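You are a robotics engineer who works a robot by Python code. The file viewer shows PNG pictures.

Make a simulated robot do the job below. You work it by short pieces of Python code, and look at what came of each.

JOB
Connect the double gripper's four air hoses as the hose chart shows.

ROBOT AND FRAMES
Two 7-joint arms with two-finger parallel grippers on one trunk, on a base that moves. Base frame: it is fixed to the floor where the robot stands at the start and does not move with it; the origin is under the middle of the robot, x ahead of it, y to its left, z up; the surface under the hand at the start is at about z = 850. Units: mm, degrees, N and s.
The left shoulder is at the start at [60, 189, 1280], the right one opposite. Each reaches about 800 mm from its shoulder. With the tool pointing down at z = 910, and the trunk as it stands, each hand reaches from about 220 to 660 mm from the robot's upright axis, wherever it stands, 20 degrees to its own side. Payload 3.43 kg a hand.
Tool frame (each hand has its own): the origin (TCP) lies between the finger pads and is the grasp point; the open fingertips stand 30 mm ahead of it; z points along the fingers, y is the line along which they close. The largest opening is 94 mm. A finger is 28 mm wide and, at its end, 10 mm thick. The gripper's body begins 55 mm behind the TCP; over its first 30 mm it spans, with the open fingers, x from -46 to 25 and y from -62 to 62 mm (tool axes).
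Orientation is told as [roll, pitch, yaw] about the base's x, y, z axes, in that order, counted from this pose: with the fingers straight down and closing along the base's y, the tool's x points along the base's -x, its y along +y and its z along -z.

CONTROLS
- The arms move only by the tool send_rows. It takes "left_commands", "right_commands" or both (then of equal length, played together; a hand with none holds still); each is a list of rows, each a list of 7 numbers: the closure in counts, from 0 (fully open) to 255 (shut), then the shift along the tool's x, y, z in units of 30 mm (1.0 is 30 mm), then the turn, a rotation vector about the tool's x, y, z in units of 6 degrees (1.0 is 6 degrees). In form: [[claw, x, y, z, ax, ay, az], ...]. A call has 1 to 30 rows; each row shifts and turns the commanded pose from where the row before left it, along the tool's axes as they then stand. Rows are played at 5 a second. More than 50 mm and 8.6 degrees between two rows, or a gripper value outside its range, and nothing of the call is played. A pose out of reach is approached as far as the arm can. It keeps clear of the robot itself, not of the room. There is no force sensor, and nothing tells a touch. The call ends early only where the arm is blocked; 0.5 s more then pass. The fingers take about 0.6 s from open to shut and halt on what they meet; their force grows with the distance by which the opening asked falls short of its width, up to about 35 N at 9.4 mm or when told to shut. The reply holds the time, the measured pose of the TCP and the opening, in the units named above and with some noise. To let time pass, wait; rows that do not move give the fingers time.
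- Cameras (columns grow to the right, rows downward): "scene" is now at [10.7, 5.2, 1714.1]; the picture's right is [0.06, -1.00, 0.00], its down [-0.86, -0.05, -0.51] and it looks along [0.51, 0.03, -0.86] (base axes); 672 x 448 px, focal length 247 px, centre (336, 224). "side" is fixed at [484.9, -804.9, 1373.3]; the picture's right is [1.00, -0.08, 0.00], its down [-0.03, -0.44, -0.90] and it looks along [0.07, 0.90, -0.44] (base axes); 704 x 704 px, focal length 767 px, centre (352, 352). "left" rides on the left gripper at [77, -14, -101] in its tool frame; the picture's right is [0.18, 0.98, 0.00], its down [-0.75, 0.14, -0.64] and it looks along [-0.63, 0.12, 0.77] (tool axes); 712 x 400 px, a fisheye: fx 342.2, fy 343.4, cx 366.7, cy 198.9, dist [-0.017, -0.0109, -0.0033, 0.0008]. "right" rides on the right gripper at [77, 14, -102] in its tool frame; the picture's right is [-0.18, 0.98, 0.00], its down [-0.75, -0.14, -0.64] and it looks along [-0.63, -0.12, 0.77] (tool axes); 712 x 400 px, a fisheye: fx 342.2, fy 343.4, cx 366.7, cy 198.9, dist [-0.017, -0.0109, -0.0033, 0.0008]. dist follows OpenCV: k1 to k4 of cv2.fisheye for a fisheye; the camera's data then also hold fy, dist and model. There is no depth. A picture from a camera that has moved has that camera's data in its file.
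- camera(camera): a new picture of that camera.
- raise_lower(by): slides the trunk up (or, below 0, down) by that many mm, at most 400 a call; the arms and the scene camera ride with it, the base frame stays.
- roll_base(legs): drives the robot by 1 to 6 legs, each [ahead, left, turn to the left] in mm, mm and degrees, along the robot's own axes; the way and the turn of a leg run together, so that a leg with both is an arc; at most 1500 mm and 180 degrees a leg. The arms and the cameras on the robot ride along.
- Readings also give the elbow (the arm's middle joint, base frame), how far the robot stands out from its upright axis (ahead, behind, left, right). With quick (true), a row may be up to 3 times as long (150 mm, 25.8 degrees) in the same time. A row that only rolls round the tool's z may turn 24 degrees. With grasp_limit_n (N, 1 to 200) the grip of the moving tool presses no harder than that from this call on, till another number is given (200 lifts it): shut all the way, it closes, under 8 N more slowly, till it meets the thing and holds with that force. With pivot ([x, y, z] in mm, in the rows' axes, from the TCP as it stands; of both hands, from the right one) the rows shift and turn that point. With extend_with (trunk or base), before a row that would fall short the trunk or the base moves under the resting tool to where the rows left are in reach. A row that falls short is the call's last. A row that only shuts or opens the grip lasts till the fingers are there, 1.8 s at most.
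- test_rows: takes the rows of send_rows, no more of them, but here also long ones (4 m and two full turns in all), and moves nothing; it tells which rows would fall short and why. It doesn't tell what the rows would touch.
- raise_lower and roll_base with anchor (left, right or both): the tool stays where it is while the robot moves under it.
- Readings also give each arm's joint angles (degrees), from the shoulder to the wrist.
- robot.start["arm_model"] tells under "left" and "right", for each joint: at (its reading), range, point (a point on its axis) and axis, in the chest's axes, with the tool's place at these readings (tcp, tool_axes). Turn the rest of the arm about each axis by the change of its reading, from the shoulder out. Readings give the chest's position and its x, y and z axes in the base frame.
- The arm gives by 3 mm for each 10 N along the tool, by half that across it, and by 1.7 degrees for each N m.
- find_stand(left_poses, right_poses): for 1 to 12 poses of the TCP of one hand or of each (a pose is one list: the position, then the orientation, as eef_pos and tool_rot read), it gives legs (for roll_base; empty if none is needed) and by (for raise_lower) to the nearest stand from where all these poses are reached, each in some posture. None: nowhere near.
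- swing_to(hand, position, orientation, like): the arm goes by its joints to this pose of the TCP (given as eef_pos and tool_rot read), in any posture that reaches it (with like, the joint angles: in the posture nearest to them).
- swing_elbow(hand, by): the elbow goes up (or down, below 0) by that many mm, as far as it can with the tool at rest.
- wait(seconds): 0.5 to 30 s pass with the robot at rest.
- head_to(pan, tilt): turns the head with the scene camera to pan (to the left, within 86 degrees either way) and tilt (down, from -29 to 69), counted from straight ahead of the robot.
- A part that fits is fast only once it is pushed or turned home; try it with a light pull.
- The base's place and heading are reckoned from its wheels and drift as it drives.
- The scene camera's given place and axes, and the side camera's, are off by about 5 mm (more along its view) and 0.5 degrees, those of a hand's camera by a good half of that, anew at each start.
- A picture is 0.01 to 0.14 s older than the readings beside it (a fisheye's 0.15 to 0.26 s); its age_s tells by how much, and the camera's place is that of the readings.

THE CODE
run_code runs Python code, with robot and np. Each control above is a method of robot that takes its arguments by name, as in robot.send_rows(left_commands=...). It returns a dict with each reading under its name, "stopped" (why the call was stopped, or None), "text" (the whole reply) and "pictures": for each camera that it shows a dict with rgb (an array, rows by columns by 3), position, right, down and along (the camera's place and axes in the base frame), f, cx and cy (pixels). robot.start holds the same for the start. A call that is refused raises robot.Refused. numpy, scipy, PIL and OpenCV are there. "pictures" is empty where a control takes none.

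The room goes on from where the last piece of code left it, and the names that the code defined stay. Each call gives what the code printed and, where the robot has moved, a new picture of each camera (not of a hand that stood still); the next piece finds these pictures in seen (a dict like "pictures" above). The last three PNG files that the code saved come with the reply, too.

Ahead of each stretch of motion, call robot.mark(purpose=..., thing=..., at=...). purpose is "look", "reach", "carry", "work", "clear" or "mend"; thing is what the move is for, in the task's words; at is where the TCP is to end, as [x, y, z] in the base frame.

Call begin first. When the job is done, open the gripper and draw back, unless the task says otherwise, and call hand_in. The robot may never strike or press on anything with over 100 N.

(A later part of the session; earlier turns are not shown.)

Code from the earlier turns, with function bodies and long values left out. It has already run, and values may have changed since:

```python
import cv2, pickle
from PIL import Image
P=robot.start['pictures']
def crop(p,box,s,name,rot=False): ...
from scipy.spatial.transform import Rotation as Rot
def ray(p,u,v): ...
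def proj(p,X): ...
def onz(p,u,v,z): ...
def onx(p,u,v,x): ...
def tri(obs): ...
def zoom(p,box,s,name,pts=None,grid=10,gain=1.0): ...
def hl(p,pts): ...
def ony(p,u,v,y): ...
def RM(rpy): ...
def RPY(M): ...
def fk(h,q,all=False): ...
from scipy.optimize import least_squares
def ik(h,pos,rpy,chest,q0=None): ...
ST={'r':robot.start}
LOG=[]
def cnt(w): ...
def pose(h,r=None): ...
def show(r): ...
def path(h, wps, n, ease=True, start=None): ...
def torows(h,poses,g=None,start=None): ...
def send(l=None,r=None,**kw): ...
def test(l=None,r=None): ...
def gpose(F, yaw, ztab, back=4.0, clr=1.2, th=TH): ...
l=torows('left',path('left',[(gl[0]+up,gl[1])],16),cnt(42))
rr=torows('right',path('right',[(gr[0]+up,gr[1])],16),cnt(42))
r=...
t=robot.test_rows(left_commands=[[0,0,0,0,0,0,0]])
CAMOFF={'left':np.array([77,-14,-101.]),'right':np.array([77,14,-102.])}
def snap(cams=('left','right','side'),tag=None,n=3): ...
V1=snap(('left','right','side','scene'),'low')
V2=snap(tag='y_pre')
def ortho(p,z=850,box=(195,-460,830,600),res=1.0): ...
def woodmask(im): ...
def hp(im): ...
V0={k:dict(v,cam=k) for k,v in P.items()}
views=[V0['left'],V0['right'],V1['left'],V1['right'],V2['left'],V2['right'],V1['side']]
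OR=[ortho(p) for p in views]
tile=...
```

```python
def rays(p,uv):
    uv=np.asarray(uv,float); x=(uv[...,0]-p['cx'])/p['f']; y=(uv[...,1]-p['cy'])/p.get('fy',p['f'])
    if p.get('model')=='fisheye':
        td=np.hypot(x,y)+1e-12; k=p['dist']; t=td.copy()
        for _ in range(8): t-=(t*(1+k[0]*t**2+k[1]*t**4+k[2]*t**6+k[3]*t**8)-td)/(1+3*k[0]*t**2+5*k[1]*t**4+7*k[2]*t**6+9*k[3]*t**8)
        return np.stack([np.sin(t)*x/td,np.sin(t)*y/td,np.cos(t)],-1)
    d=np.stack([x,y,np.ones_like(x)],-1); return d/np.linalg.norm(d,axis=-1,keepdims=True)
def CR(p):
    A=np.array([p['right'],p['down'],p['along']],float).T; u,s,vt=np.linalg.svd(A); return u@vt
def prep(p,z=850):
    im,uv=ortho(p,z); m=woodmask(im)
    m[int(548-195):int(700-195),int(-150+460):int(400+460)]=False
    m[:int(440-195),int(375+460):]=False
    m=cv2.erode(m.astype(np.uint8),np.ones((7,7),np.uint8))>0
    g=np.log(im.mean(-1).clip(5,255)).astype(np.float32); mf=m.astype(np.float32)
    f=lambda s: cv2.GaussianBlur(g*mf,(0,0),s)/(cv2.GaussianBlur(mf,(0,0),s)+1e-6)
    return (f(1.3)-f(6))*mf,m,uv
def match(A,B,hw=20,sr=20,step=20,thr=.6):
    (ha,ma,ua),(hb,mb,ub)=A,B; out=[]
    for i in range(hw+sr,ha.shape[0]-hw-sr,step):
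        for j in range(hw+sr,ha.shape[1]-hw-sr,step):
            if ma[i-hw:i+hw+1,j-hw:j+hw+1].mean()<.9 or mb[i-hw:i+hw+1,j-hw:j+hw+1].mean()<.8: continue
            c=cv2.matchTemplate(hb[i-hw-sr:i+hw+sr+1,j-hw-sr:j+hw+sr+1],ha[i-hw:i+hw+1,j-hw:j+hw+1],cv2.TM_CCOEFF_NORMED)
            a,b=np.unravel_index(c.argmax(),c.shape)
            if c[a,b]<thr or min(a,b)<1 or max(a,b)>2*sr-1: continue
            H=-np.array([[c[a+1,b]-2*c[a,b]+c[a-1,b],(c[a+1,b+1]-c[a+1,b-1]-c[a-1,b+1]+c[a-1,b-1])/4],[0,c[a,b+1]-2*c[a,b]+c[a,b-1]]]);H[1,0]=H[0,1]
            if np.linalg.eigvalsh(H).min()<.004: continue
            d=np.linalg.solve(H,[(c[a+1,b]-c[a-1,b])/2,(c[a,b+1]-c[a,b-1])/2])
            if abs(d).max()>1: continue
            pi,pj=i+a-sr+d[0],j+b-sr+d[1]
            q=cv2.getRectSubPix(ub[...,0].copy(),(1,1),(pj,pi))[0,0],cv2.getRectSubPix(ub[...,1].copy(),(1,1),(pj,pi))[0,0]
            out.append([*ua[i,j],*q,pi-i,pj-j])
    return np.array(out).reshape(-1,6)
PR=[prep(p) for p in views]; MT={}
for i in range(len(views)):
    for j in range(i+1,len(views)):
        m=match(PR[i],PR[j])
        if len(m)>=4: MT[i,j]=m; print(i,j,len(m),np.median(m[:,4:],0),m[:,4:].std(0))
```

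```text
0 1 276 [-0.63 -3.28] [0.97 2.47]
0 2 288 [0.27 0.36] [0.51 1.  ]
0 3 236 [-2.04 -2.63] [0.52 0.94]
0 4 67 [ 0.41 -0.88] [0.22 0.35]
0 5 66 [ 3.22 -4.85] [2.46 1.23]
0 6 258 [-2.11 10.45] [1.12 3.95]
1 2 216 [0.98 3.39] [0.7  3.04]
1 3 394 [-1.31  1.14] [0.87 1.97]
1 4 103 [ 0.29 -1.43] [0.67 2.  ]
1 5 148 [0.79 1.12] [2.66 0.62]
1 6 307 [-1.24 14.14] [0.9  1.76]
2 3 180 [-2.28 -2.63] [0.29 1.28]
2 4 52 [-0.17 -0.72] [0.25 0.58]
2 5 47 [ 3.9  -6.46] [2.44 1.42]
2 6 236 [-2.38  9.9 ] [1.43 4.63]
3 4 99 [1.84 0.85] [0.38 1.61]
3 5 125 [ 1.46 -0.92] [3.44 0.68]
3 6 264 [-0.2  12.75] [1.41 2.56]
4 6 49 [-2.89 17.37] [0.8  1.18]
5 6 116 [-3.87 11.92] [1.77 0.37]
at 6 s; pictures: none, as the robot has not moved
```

```python
CI={'left':0,'right':1,'side':2}
def camp(p,mount,pv):
    Rc=CR(p); m=mount[CI[p['cam']]]
    Rn=Rot.from_rotvec(np.radians(pv[3:])).as_matrix()@Rc@Rot.from_rotvec(np.radians(m[3:])).as_matrix()
    return p['position']+Rc@m[:3]+pv[:3],Rn
def fixp(p,mount,pv=np.zeros(6)):
    o,Rn=camp(p,mount,pv); return dict(p,position=o,right=Rn[:,0],down=Rn[:,1],along=Rn[:,2],raw=p)
def ba(views,MT,x0=None,sp=.8,sr=.08):
    n=len(views); RY={k:(rays(views[k[0]],m[:,:2]),rays(views[k[1]],m[:,2:4])) for k,m in MT.items()}
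    def un(x): return x[0],x[1:19].reshape(3,6),x[19:].reshape(n,6)
    def f(x,det=False):
        z,mount,pv=un(x); C=[camp(p,mount,pv[i]) for i,p in enumerate(views)]; res=[]
        for (i,j),(a,b) in RY.items():
            da=a@C[i][1].T; db=b@C[j][1].T
            e=(C[i][0]+da*((z-C[i][0][2])/da[:,2:]))-(C[j][0]+db*((z-C[j][0][2])/db[:,2:]))
            e=e[:,:2]/1.0
            if det: print(i,j,len(e),np.median(e,0),np.median(abs(e),0))
            res.append((e/np.sqrt(np.sqrt(1+(e**2).sum(1,keepdims=True)))).ravel())
        res.append((mount/np.array([[2.5]*3+[.3]*3]*2+[[6,6,9,.5,.5,.5]])).ravel())
        w=np.array([[sp]*3+[sr]*3 if p['cam']!='side' else [.01]*6 for p in views]); res.append((pv/w).ravel())
        return np.concatenate(res)
    x=np.zeros(19+6*n); x[0]=850
    if x0 is not None: x[:len(x0)]=x0
    r=least_squares(f,x); return r,un(r.x),f
r_,(ZT,MOUNT,PV),f_=ba(views,MT); f_(r_.x,True)
sd=np.sqrt(np.diag(np.linalg.inv(r_.jac.T@r_.jac)))
print(ZT,sd[0]); print(MOUNT); print(sd[1:19].reshape(3,6)); print(PV)
```

```text
0 1 276 [-0.02 -0.01] [0.1  0.17]
0 2 288 [-0. -0.] [0.06 0.14]
0 3 236 [-0.02  0.02] [0.08 0.16]
0 4 67 [0.01 0.  ] [0.06 0.11]
0 5 66 [0.06 0.05] [0.18 0.56]
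0 6 258 [-0.01  0.  ] [0.1  0.19]
1 2 216 [ 0.01 -0.02] [0.07 0.13]
1 3 394 [0.01 0.  ] [0.05 0.12]
1 4 103 [-0.01  0.01] [0.08 0.15]
1 5 148 [ 0.01 -0.  ] [0.13 0.16]
1 6 307 [-0.    0.01] [0.06 0.12]
2 3 180 [-0.02  0.03] [0.06 0.11]
2 4 52 [0.01 0.01] [0.04 0.11]
2 5 47 [ 0.03 -0.03] [0.2  0.49]
2 6 236 [-0.01  0.02] [0.08 0.17]
3 4 99 [-0.03 -0.02] [0.08 0.13]
3 5 125 [-0.01  0.01] [0.12 0.13]
3 6 264 [0.   0.01] [0.06 0.11]
4 6 49 [-0.01 -0.05] [0.07 0.13]
5 6 116 [ 0.05 -0.01] [0.07 0.07]
852.5267886815132 1.8987846954545682
[[-1.29  0.37 -3.33 -0.26  0.   -0.03]
 [ 0.53 -0.27  0.59 -0.32  0.04  0.02]
 [ 3.02  1.97 -4.87 -0.17  0.04  0.04]]
[[0.63 1.3  1.27 0.05 0.08 0.08]
 [0.64 1.31 1.25 0.05 0.08 0.08]
 [1.55 1.66 1.52 0.02 0.09 0.05]]
[[ 0.21 -0.77  0.41  0.03  0.01 -0.04]
 [ 0.31  1.04 -0.81 -0.02  0.05  0.02]
 [ 0.07  0.16  0.23 -0.07  0.   -0.04]
 [ 0.57 -0.38  1.4   0.03 -0.04  0.05]
 [-0.38 -0.45 -0.42  0.03  0.03  0.1 ]
 [-0.83  0.45 -0.78 -0.03 -0.01 -0.06]
 [ 0.   -0.   -0.   -0.    0.   -0.  ]]
at 6 s; pictures: none, as the robot has not moved
```

```python
FV=[fixp(p,MOUNT,PV[i]) for i,p in enumerate(views)]
def toolcam(h,mount=None):
    # camera in the tool frame
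    o={'left':OFF['left'],'right':OFF['right']}[h]; p=V1[h]; Rc=AX[h]; m=(MOUNT if mount is None else mount)[CI[h]]
    Rn=Rc@Rot.from_rotvec(np.radians(m[3:])).as_matrix()
    return dict(p,position=o+Rc@m[:3],right=Rn[:,0],down=Rn[:,1],along=Rn[:,2])
OFF={};AX={}
for h in CAMOFF:
    vs=[v for v in views if v['cam']==h]
    print(h,[v['tool'][1].T@(v['position']-v['tool'][0]) for v in vs])
    OFF[h]=CAMOFF[h]; AX[h]=Rot.from_matrix([v['tool'][1].T@CR(v) for v in vs]).mean().as_matrix()
def fing(w): 
    return np.array([[x,s*w/2,30] for s in(-1,1) for x in np.linspace(-14,14,5)]+[[14,s*w/2,z] for s in(-1,1) for z in (25,20,10,0)]+[[14,s*(w/2+d),30] for s in(-1,1) for d in (5,10)])
zoom(V2['left'],(280,40,480,200),7,'a.png',pts=proj(toolcam('left'),fing(41.7)),gain=1.8)
zoom(V2['right'],(270,50,470,210),7,'b.png',pts=proj(toolcam('right'),fing(42)),gain=1.6)
T,M=pose('right'); SD=fixp(V2['side'],MOUNT)
zoom(V2['side'],(300,500,410,640),8,'c.png',pts=proj(SD,T+fing(42)@M.T),gain=1.8)
```

```text
left [array([  77.48,  -15.9 , -101.36]), array([  75.08,  -16.1 , -102.67]), array([  77.81,  -15.87, -103.35])]
right [array([  76.8,   11.5, -103.2]), array([  75.88,   14.12, -101.19]), array([  74.34,   15.24, -103.07])]
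at 6 s; pictures: a.png, b.png, c.png
```

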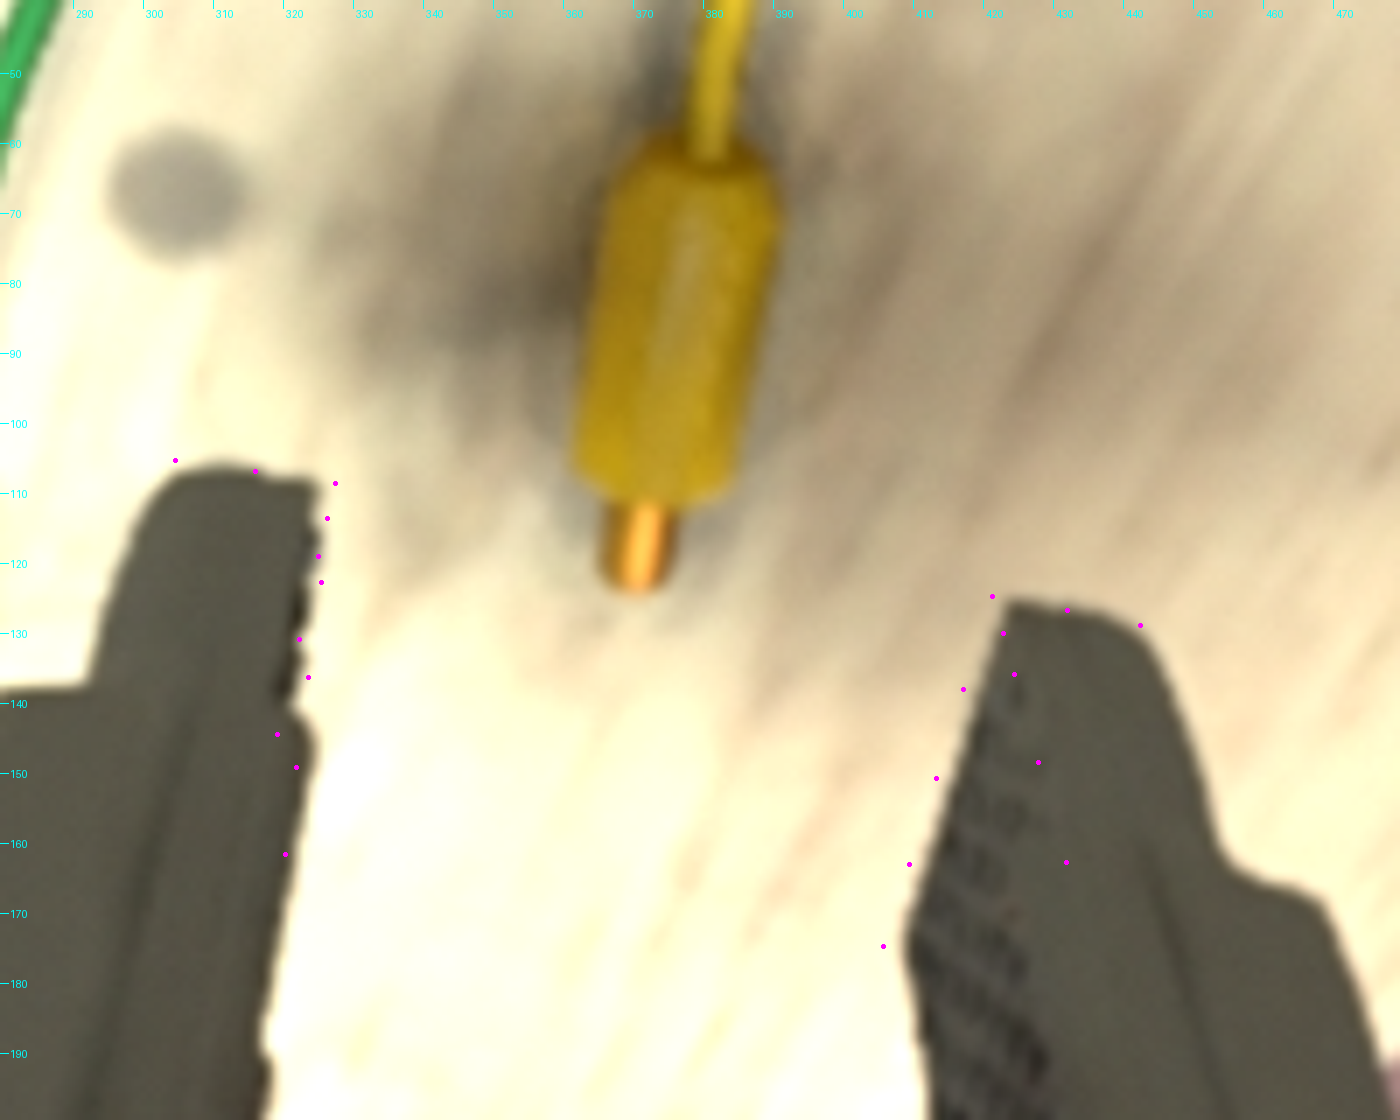

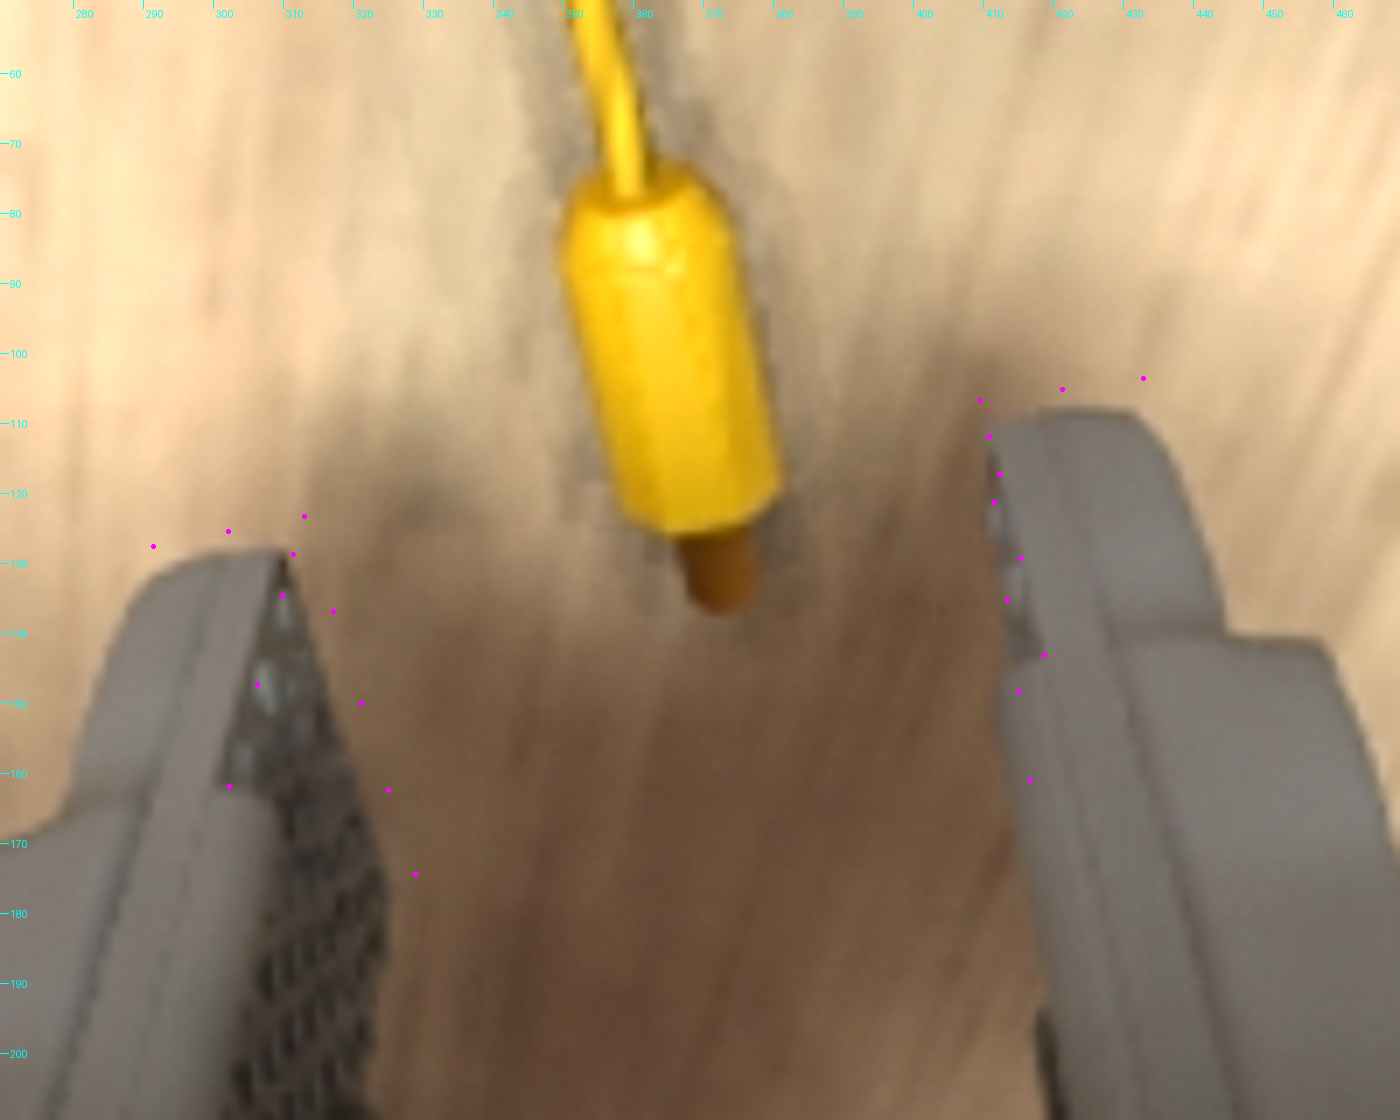

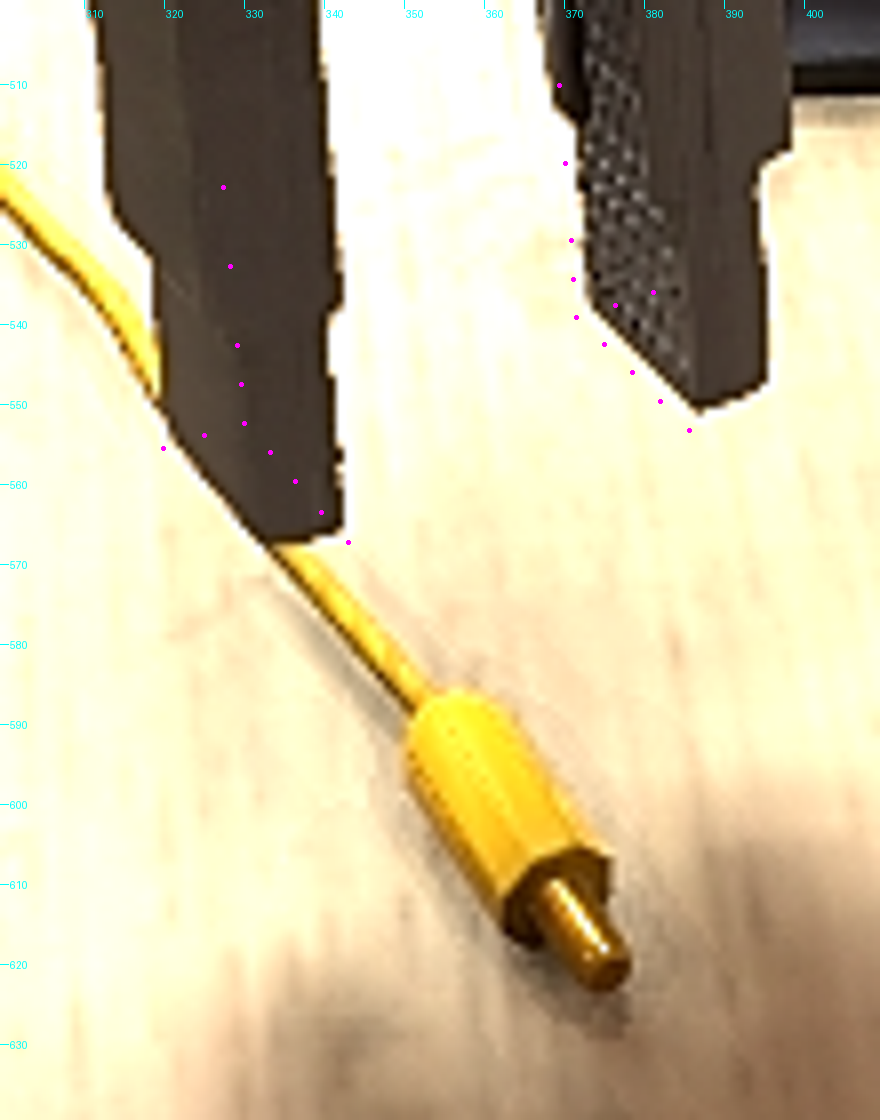

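```python
def multi(items,name,cols=2):
    ims=[]
    for it in items:
        p,box,s=it[:3]; kw=it[3] if len(it)>3 else {}
        zoom(p,box,s,'tmp.jpg' if False else '/tmp/t.bmp',**kw); ims.append(Image.open('/tmp/t.bmp').copy())
    W=max(i.width for i in ims);H=max(i.height for i in ims); n=len(ims)
    o=Image.new('RGB',(W*min(cols,n),H*((n+cols-1)//cols)))
    for k,i in enumerate(ims): o.paste(i,((k%cols)*W,(k//cols)*H))
    o.save(name)
g=dict(gain=1.3,grid=5)
multi([(V1['left'],(240,85,290,135),12,g),(V1['left'],(455,125,505,175),12,g),(V1['right'],(230,125,280,175),12,g),(V1['right'],(455,85,505,135),12,g)],'a.png')
```

```text
at 6 s; pictures: a.png
```

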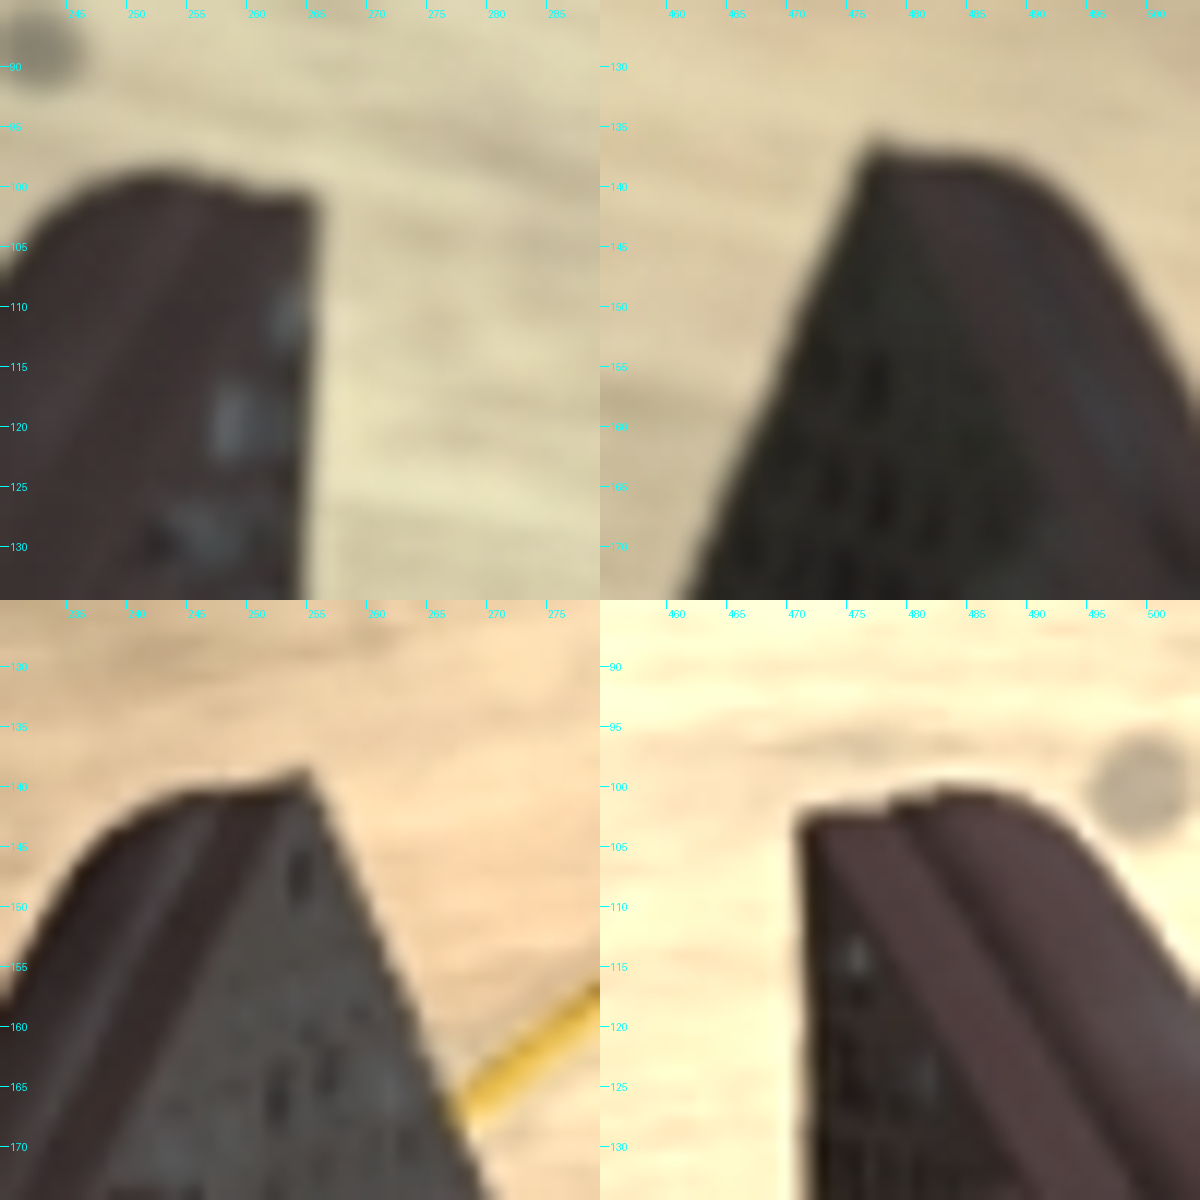

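```python
FO={'left':[(94,-1,266.2,100.3),(94,1,477,135.8),(42,-1,325.2,107.8),(42,1,423.2,124.5)],'right':[(94,-1,255,138),(94,1,470.5,101.6),(42,-1,310,127.5),(42,1,410.7,109.8)]}
TC={}
for h in FO:
    c=toolcam(h)
    def f(x): return np.concatenate([proj(dict(c,position=x[:3]),[14,s*(w/2+x[3]),30])-[u,v] for w,s,u,v in FO[h]])
    r=least_squares(f,np.r_[c['position'],1]); print(h,c['position'],r.x,r.fun)
    TC[h]=dict(c,position=r.x[:3])
    for i,v in enumerate(views):
        if v['cam']==h:
            Mt=CR(FV[i])@CR(TC[h]).T; Tt=FV[i]['position']-Mt@TC[h]['position']
            print('  tool by vision',Tt,RPY(Mt),'reading',v['tool'][0],'diff',Tt-v['tool'][0])
```

```text
left [  78.58  -15.61 -103.79] [  77.63  -15.41 -102.26    0.52] [-0.13 -0.25 -0.22  0.13  0.16 -0.    0.14  0.12]
  tool by vision [ 370.23  278.84 1223.12] [-0.    0.09 -0.06] reading [ 371.4  281.8 1220.8] diff [-1.17 -2.96  2.32]
  tool by vision [ 370.25  278.62 1124.1 ] [-0.04  0.11 -0.06] reading [ 369.2  280.9 1120.7] diff [ 1.05 -2.28  3.4 ]
  tool by vision [318.43 247.88 940.62] [  0.02 -10.12  99.83] reading [316.6 250.4 937.5] diff [ 1.83 -2.52  3.12]
right [  76.73   14.49 -101.38] [ 77.17  15.13 -99.32   0.73] [ 0.36  0.34  0.28  0.32 -0.37 -0.58 -0.25 -0.07]
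  tool by vision [ 346.4   -59.53 1260.81] [-0.06  0.04  0.05] reading [ 345.5  -57.4 1258.4] diff [ 0.9  -2.13  2.41]
  tool by vision [ 346.43  -59.76 1161.98] [-0.06 -0.01  0.04] reading [ 344.1  -59.  1159.2] diff [ 2.33 -0.76  2.78]
  tool by vision [ 532.63 -271.52  939.94] [ -0.17  -9.85 -68.8 ] reading [ 532.1 -269.9  937.2] diff [ 0.53 -1.62  2.74]
at 6 s; pictures: none, as the robot has not moved
```

```python
SH=np.array([1.0,-2.0,2.7]); ZT=ZT-SH[2]
FV=[dict(v,position=v['position']-SH) for v in FV]
SIDE={k:FV[6][k] for k in ('position','right','down','along')}
def sidefix(p): return dict(p,**SIDE)
REF=[(v,prep(v,ZT)) for v in FV]
def camat(h,T,M,p):
    Rc=M@CR(TC[h]); return dict(p,position=T+M@TC[h]['position'],right=Rc[:,0],down=Rc[:,1],along=Rc[:,2])
def toolof(p):
    h=p['cam']; Mt=CR(p)@CR(TC[h]).T; return p['position']-Mt@TC[h]['position'],Mt
from scipy.optimize import minimize
DIM=dict(R=7.,Lb=32.,ch=4.,rr=4.5,rp=3.,Lp=14.)
def plugpts(F,a,D=None):
    D=D or DIM; a=a/np.linalg.norm(a); b=np.cross([0,0,1],a); b/=np.linalg.norm(b); c=np.cross(a,b)
    t=np.linspace(0,2*np.pi,24,endpoint=False); ring=np.outer(np.cos(t),b)+np.outer(np.sin(t),c)
    body=np.vstack([F+D['R']*ring,F-a*(D['Lb']-D['ch'])+D['R']*ring,F-a*D['Lb']+D['rr']*ring])
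    pin=np.vstack([F+D['rp']*ring,F+a*(D['Lp']-1.5)+D['rp']*ring,F+a*D['Lp']+(D['rp']-1.2)*ring])
    return body,pin
from scipy.spatial import ConvexHull
def sdf(uv,G):
    e=ConvexHull(uv).equations; return (G@e[:,:2].T+e[:,2]).max(-1)
def colmask(rgb,col):
    r,g,b=[np.asarray(rgb,float)[...,i]+3 for i in range(3)]
    if col=='yellow': s=(1-b/np.maximum(r,g)-.55)/.2
    elif col=='green': s=(g/r-1.08)/.3
    elif col=='red': s=(1-g/r-.38)/.25
    elif col=='blue': s=(b/r-1.05)/.4
    return np.clip(.5+s,0,1)
def fitplug(ps,col,x0,dims=False,free=False):
    # x0: x,y of the front face, yaw
    def un(x):
        D=dict(DIM)
        if dims: D.update(zip(('R','Lb','Lp','rp'),x[4:8]))
        z=x[3] if (dims or free) else ZT+ZP
        return np.array([x[0],x[1],z]),np.array([np.cos(np.radians(x[2])),np.sin(np.radians(x[2])),0]),D
    x=np.r_[x0[:3],ZT+ZP,[DIM[k] for k in ('R','Lb','Lp','rp')]]
    for soft,mg in ((3,25),(.7,8)):
        F,a,D=un(x); W=[]
        for p in ps:
            uv=proj(p,np.vstack(plugpts(F,a,D))); lo=np.maximum(uv.min(0)-mg,0).astype(int); hi=np.minimum(uv.max(0)+mg,[p['rgb'].shape[1],p['rgb'].shape[0]]).astype(int)
            G=np.stack(np.meshgrid(np.arange(lo[0],hi[0]),np.arange(lo[1],hi[1])),-1).reshape(-1,2)
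            m=colmask(p['rgb'],col); m=cv2.GaussianBlur(m,(0,0),soft*.7) if soft>1 else m
            W.append((G,m[G[:,1],G[:,0]]))
        n=3 if soft>1 or not(dims or free) else (8 if dims else 4)
        def f(y):
            F,a,D=un(np.r_[y,x[n:]]); b,pn=plugpts(F,a,D); out=[]
            for p,(G,m) in zip(ps,W):
                d=sdf(proj(p,b),G)
                if col=='yellow': d=np.minimum(d,sdf(proj(p,pn),G))
                out.append(1/(1+np.exp(np.clip(2*d/soft,-30,30)))-m)
            return np.concatenate(out)
        x[:n]=least_squares(f,x[:n],loss='soft_l1',f_scale=.3,diff_step=None).x
    return x,un(x)
def outline(p,F,a,D=None):
    out=[]
    for X in plugpts(F,a,D):
        uv=proj(p,X); hh=uv[ConvexHull(uv).vertices]
        for i in range(len(hh)):
            k=max(1,int(np.linalg.norm(hh[i]-hh[i-1])/3))
            out+=[hh[i-1]+(hh[i]-hh[i-1])*j/k for j in range(k)]
    return np.array(out)
def around(p,X,hw=40,hh=None):
    u,v=proj(p,X).round().astype(int); hh=hh or hw; return (int(u-hw),int(v-hh),int(u+hw),int(v+hh))
ZP=6.7
xr,(Fr,ar,Dr)=fitplug([FV[5],FV[6]],'yellow',[540,-296,-69],dims=True); print(xr)
xl,(Fl,al,Dl)=fitplug([FV[4],FV[6]],'yellow',[313,267,100],dims=True); print(xl)
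multi([(p,around(p,F-8*a),8,dict(pts=outline(p,F,a,D))) for p,F,a,D in [(FV[5],Fr,ar,Dr),(FV[6],Fr,ar,Dr),(FV[4],Fl,al,Dl),(FV[6],Fl,al,Dl)]],'a.png')
```

```text
[ 541.46 -296.37  -68.65  856.86    7.25   30.88   12.86    3.33]
[310.89 268.04 103.39 857.12   7.05  30.03  13.16   2.93]
at 6 s; pictures: a.png
```

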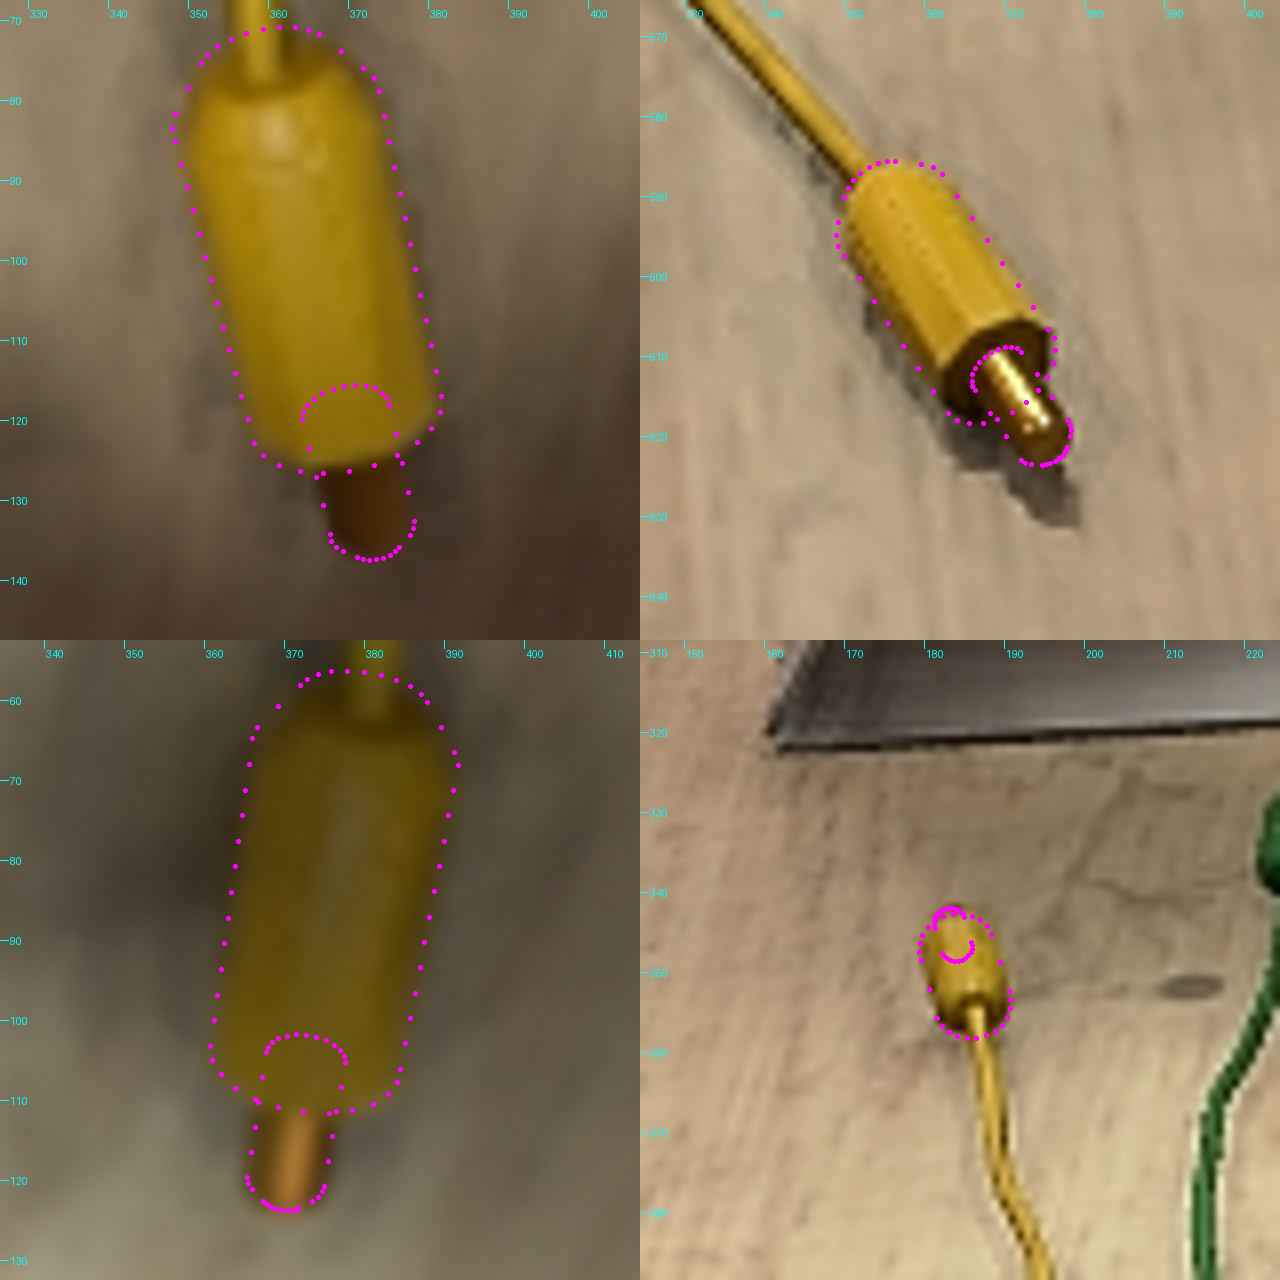

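```python
DIM.update(Lb=30.,Lp=13.,R=7.05); ZP=857-ZT
def locate(p,T0=None,M0=None,refs=None,verbose=True):
    h=p['cam']; T,M=(T0,M0) if T0 is not None else (0.5*(p['tool'][0]+p['position']-p['tool'][1]@OFFM[h]),p['tool'][1])
    c=camat(h,T,M,p); T00,M00=T,M
    for it,sr in enumerate((10,4)):
        A=prep(c,ZT); uv=[];X=[]
        for v,B in (refs or REF):
            m=match(A,B,hw=14,sr=sr,step=14,thr=.65)
            if len(m):
                d=rays(v,m[:,2:4])@CR(v).T; X.append(v['position']+d*((ZT-v['position'][2])/d[:,2:])); uv.append(m[:,:2])
        if not X: print('no matches',h); return c
        X=np.vstack(X); ry=rays(p,np.vstack(uv))
        def mk(x): return camat(h,T00+x[:3],Rot.from_rotvec(np.radians(x[3:])).as_matrix()@M00,p)
        def f(x):
            c=mk(x); d=ry@CR(c).T; e=(c['position']+d*((ZT-c['position'][2])/d[:,2:])-X)[:,:2]/.3
            return np.r_[(e/np.sqrt(np.sqrt(1+(e**2).sum(1,keepdims=True)))).ravel()*.5,x[:3]/PRI[0],x[3:]/PRI[1]]
        r=least_squares(f,np.zeros(6)); c=mk(r.x)
    T,M=toolof(c)
    if verbose: print(h,'n',len(X),'res',np.median(abs(r.fun[:-6]))*.6,'tool',T,RPY(M),'corr',r.x)
    return c
PRI=[2.,.12]
OFFM={'left':np.array([76.8,-16,-102.5]),'right':np.array([75.7,13.6,-102.5])}
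CUR={'left':toolof(FV[4]),'right':toolof(FV[5])}
def go(targets,n,g=None,tail=0,**kw):
    # targets: {hand: waypoints}; the start is the vision pose CUR
    rows={}
    for h,w in targets.items():
        gg=g[h] if isinstance(g,dict) else g
        ps=path(h,w,n,start=CUR[h]); rows[h]=torows(h,ps,gg,start=CUR[h]); rows[h]+=[[rows[h][-1][0],0,0,0,0,0,0]]*tail
        CURN[h]=ps[-1]
    return rows
CURN={}
def run(rows,**kw):
    res=send(rows.get('left'),rows.get('right'),**kw)
    for h in rows:
        if h in CURN: CUR[h]=CURN.pop(h)
    return res
gl=gpose(Fl,xl[2],ZT); gr=gpose(Fr,xr[2],ZT); print(gl[0],gr[0],CUR['left'][0],CUR['right'][0])
up=np.array([0,0,18.])
run(go({'left':[(gl[0]+up,gl[1]),gl],'right':[(gr[0]+up,gr[1]),gr]},6,cnt(28)))
V3=snap(tag='y_down')
C3={h:locate(V3[h]) for h in CAMOFF}
print(gl[0],gr[0])
multi([(p,around(p,F-8*a,70,50),5,dict(pts=outline(p,F,a),gain=1.5)) for p,F,a in [(C3['right'],Fr,ar),(sidefix(V3['side']),Fr,ar),(C3['left'],Fl,al),(sidefix(V3['side']),Fl,al)]],'a.png')
```

```text
[316.21 245.67 883.  ] [ 533.09 -274.95  883.  ] [317.43 249.88 937.92] [ 531.63 -269.52  937.24]
t 7.9 stopped None chest [2.3, -0.6, 1180.1] [0.5, 0.0, 0.1]
  left [315.7, 247.3, 883.0] [-0.2, -9.8, 103.7] 27.8 [5.2, 9.4, 64.5, 97.6, -45.4, 13.8, 143.1]
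  right [535.8, -275.3, 883.1] [0.1, -10.1, -69.0] 28.0 [6.5, 55.8, 11.8, 80.5, -19.0, 28.2, 78.9]
left n 1395 res 0.10771634181549884 tool [314.93 245.72 884.51] [  0.19  -9.91 103.64] corr [-0.54 -0.82  1.65  0.02  0.4   0.01]
right n 1406 res 0.0997520070122432 tool [ 534.75 -273.86  883.29] [ -0.   -10.12 -68.88] corr [-1.96  1.28  0.22 -0.05  0.08  0.1 ]
[316.21 245.67 883.  ] [ 533.09 -274.95  883.  ]
at 8 s; pictures: scene, right, left, side, a.png
```

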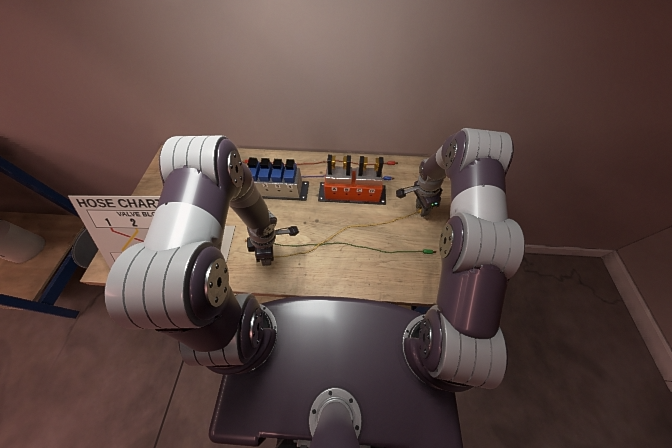

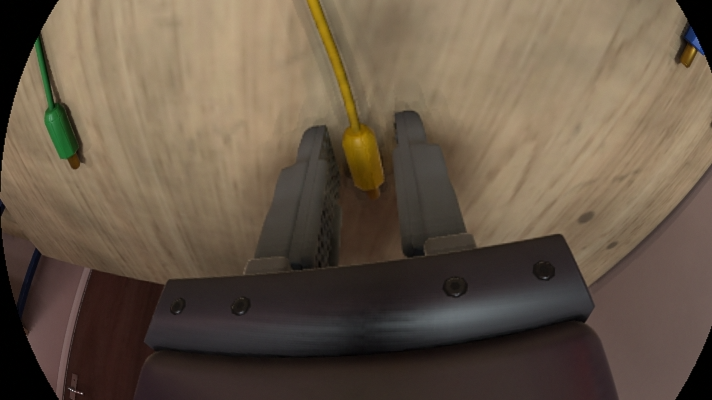

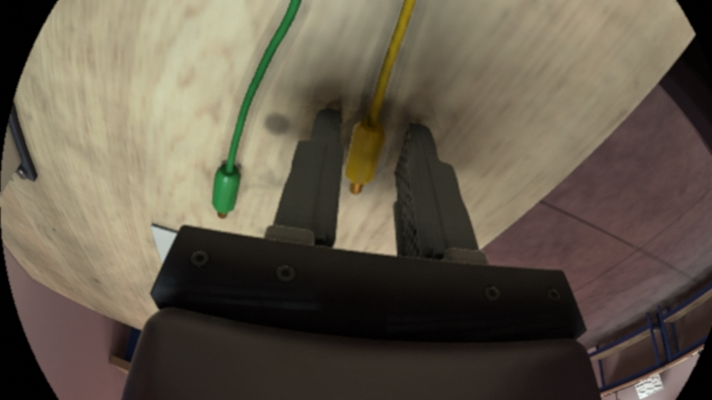

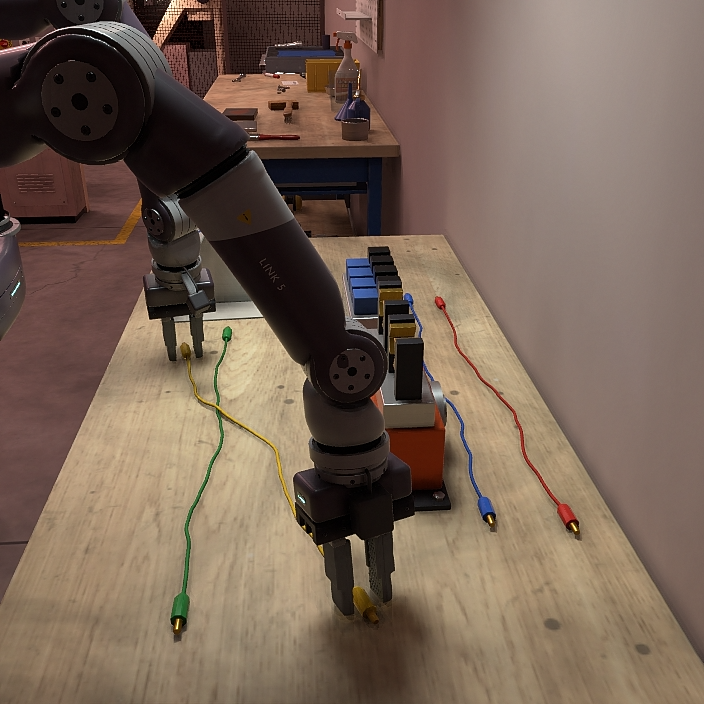

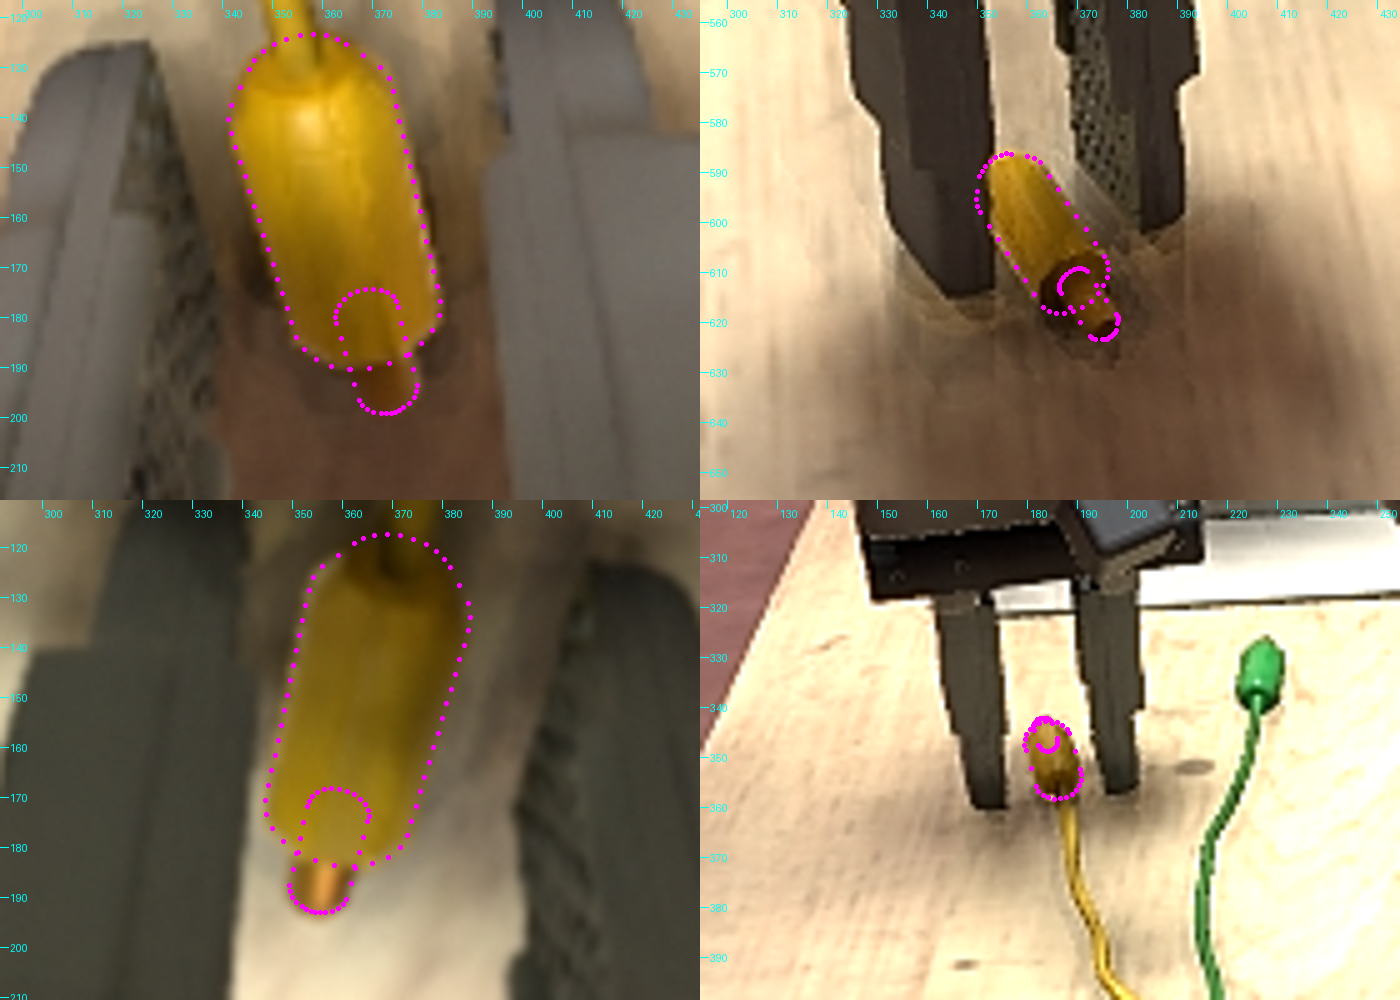

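```python
for h in CAMOFF: CUR[h]=toolof(C3[h])
rows=go({'left':[gl],'right':[gr]},2,cnt(20))
for h in rows: rows[h]+=[[255,0,0,0,0,0,0]]
run(rows)
V4=snap(tag='y_shut')
C4={h:locate(V4[h]) for h in CAMOFF}
HELD={}
for h,x0 in (('left',xl),('right',xr)):
    x,(F,a,_)=fitplug([C4[h]],'yellow',x0); T,M=toolof(C4[h]); HELD[h]=(M.T@(F-T),M.T@a); print(h,x[:4],HELD[h]); CUR[h]=(T,M)
multi([(V4[h],(300,100,440,220),6,dict(pts=outline(TC[h],*HELD[h]),gain=1.5)) for h in CAMOFF],'a.png')
# ports from the calibrated views
def blob(p,uv,rad):
    g=np.asarray(p['rgb'],float).max(-1); u,v=uv
    for _ in range(4):
        U,Vv=np.meshgrid(np.arange(int(u-rad-3),int(u+rad+5)),np.arange(int(v-rad-3),int(v+rad+5)))
        d=np.hypot(U-u,Vv-v); w=g[Vv,U]; bg=np.median(w[(d>rad)&(d<rad+2)]); wt=np.clip(bg-w-.15*(bg-w[d<rad].min()),0,None)*(d<rad)
        u,v=(wt*U).sum()/wt.sum(),(wt*Vv).sum()/wt.sum()
    return u,v
PORT={}
for k,y in zip('1234ABCD',(333.5,289.5,245.5,201.6,43,-1,-45,-89)):
    o=[]
    for i in range(4):
        if k=='A' and i==3: continue
        p=FV[i]; o.append((p,*blob(p,proj(p,[561,y,899]),4)))
    PORT[k],e=tri(o); print(k,PORT[k],e)
```

```text
t 9.1 stopped None chest [2.4, -0.5, 1180.1] [0.5, 0.0, 0.1]
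  left [317.0, 246.5, 883.1] [0.0, -9.9, 103.2] 12.7 [5.0, 10.0, 64.0, 97.4, -45.1, 13.9, 142.5]
  right [533.5, -275.4, 884.0] [-0.1, -10.0, -68.4] 12.9 [6.7, 55.3, 12.1, 81.2, -19.2, 27.8, 78.4]
left n 1418 res 0.10928636225946525 tool [316.7  245.37 883.66] [  0.05  -9.92 103.14] corr [-0.37 -0.71  0.9   0.01  0.05 -0.06]
right n 1459 res 0.10275340873253691 tool [ 531.93 -274.81  883.82] [  0.   -10.1  -68.35] corr [-2.16  0.51  0.55 -0.05 -0.13  0.07]
left [310.5  258.71 109.77 857.  ] (array([-9.59,  2.98, 28.75]), array([-0.98,  0.12,  0.17]))
right [ 535.64 -293.84  -75.32  857.  ] (array([-14.06,  -3.57,  29.74]), array([-0.98, -0.12,  0.17]))
1 [558.89 333.47 899.77] [0.2, 0.0, 0.0, 0.1]
2 [558.91 289.64 899.84] [0.1, 0.0, 0.0, 0.1]
3 [558.9  245.76 899.79] [0.1, 0.1, 0.1, 0.1]
4 [558.78 201.85 899.97] [0.1, 0.1, 0.1, 0.0]
A [559.04  44.48 899.74] [0.1, 0.1, 0.1]
B [559.     0.62 899.85] [0.1, 0.0, 0.1, 0.0]
C [559.16 -43.26 899.65] [0.2, 0.1, 0.2, 0.1]
D [559.1  -87.07 899.66] [0.4, 0.1, 0.2, 0.2]
at 9 s; pictures: scene, right, left, side, a.png
```

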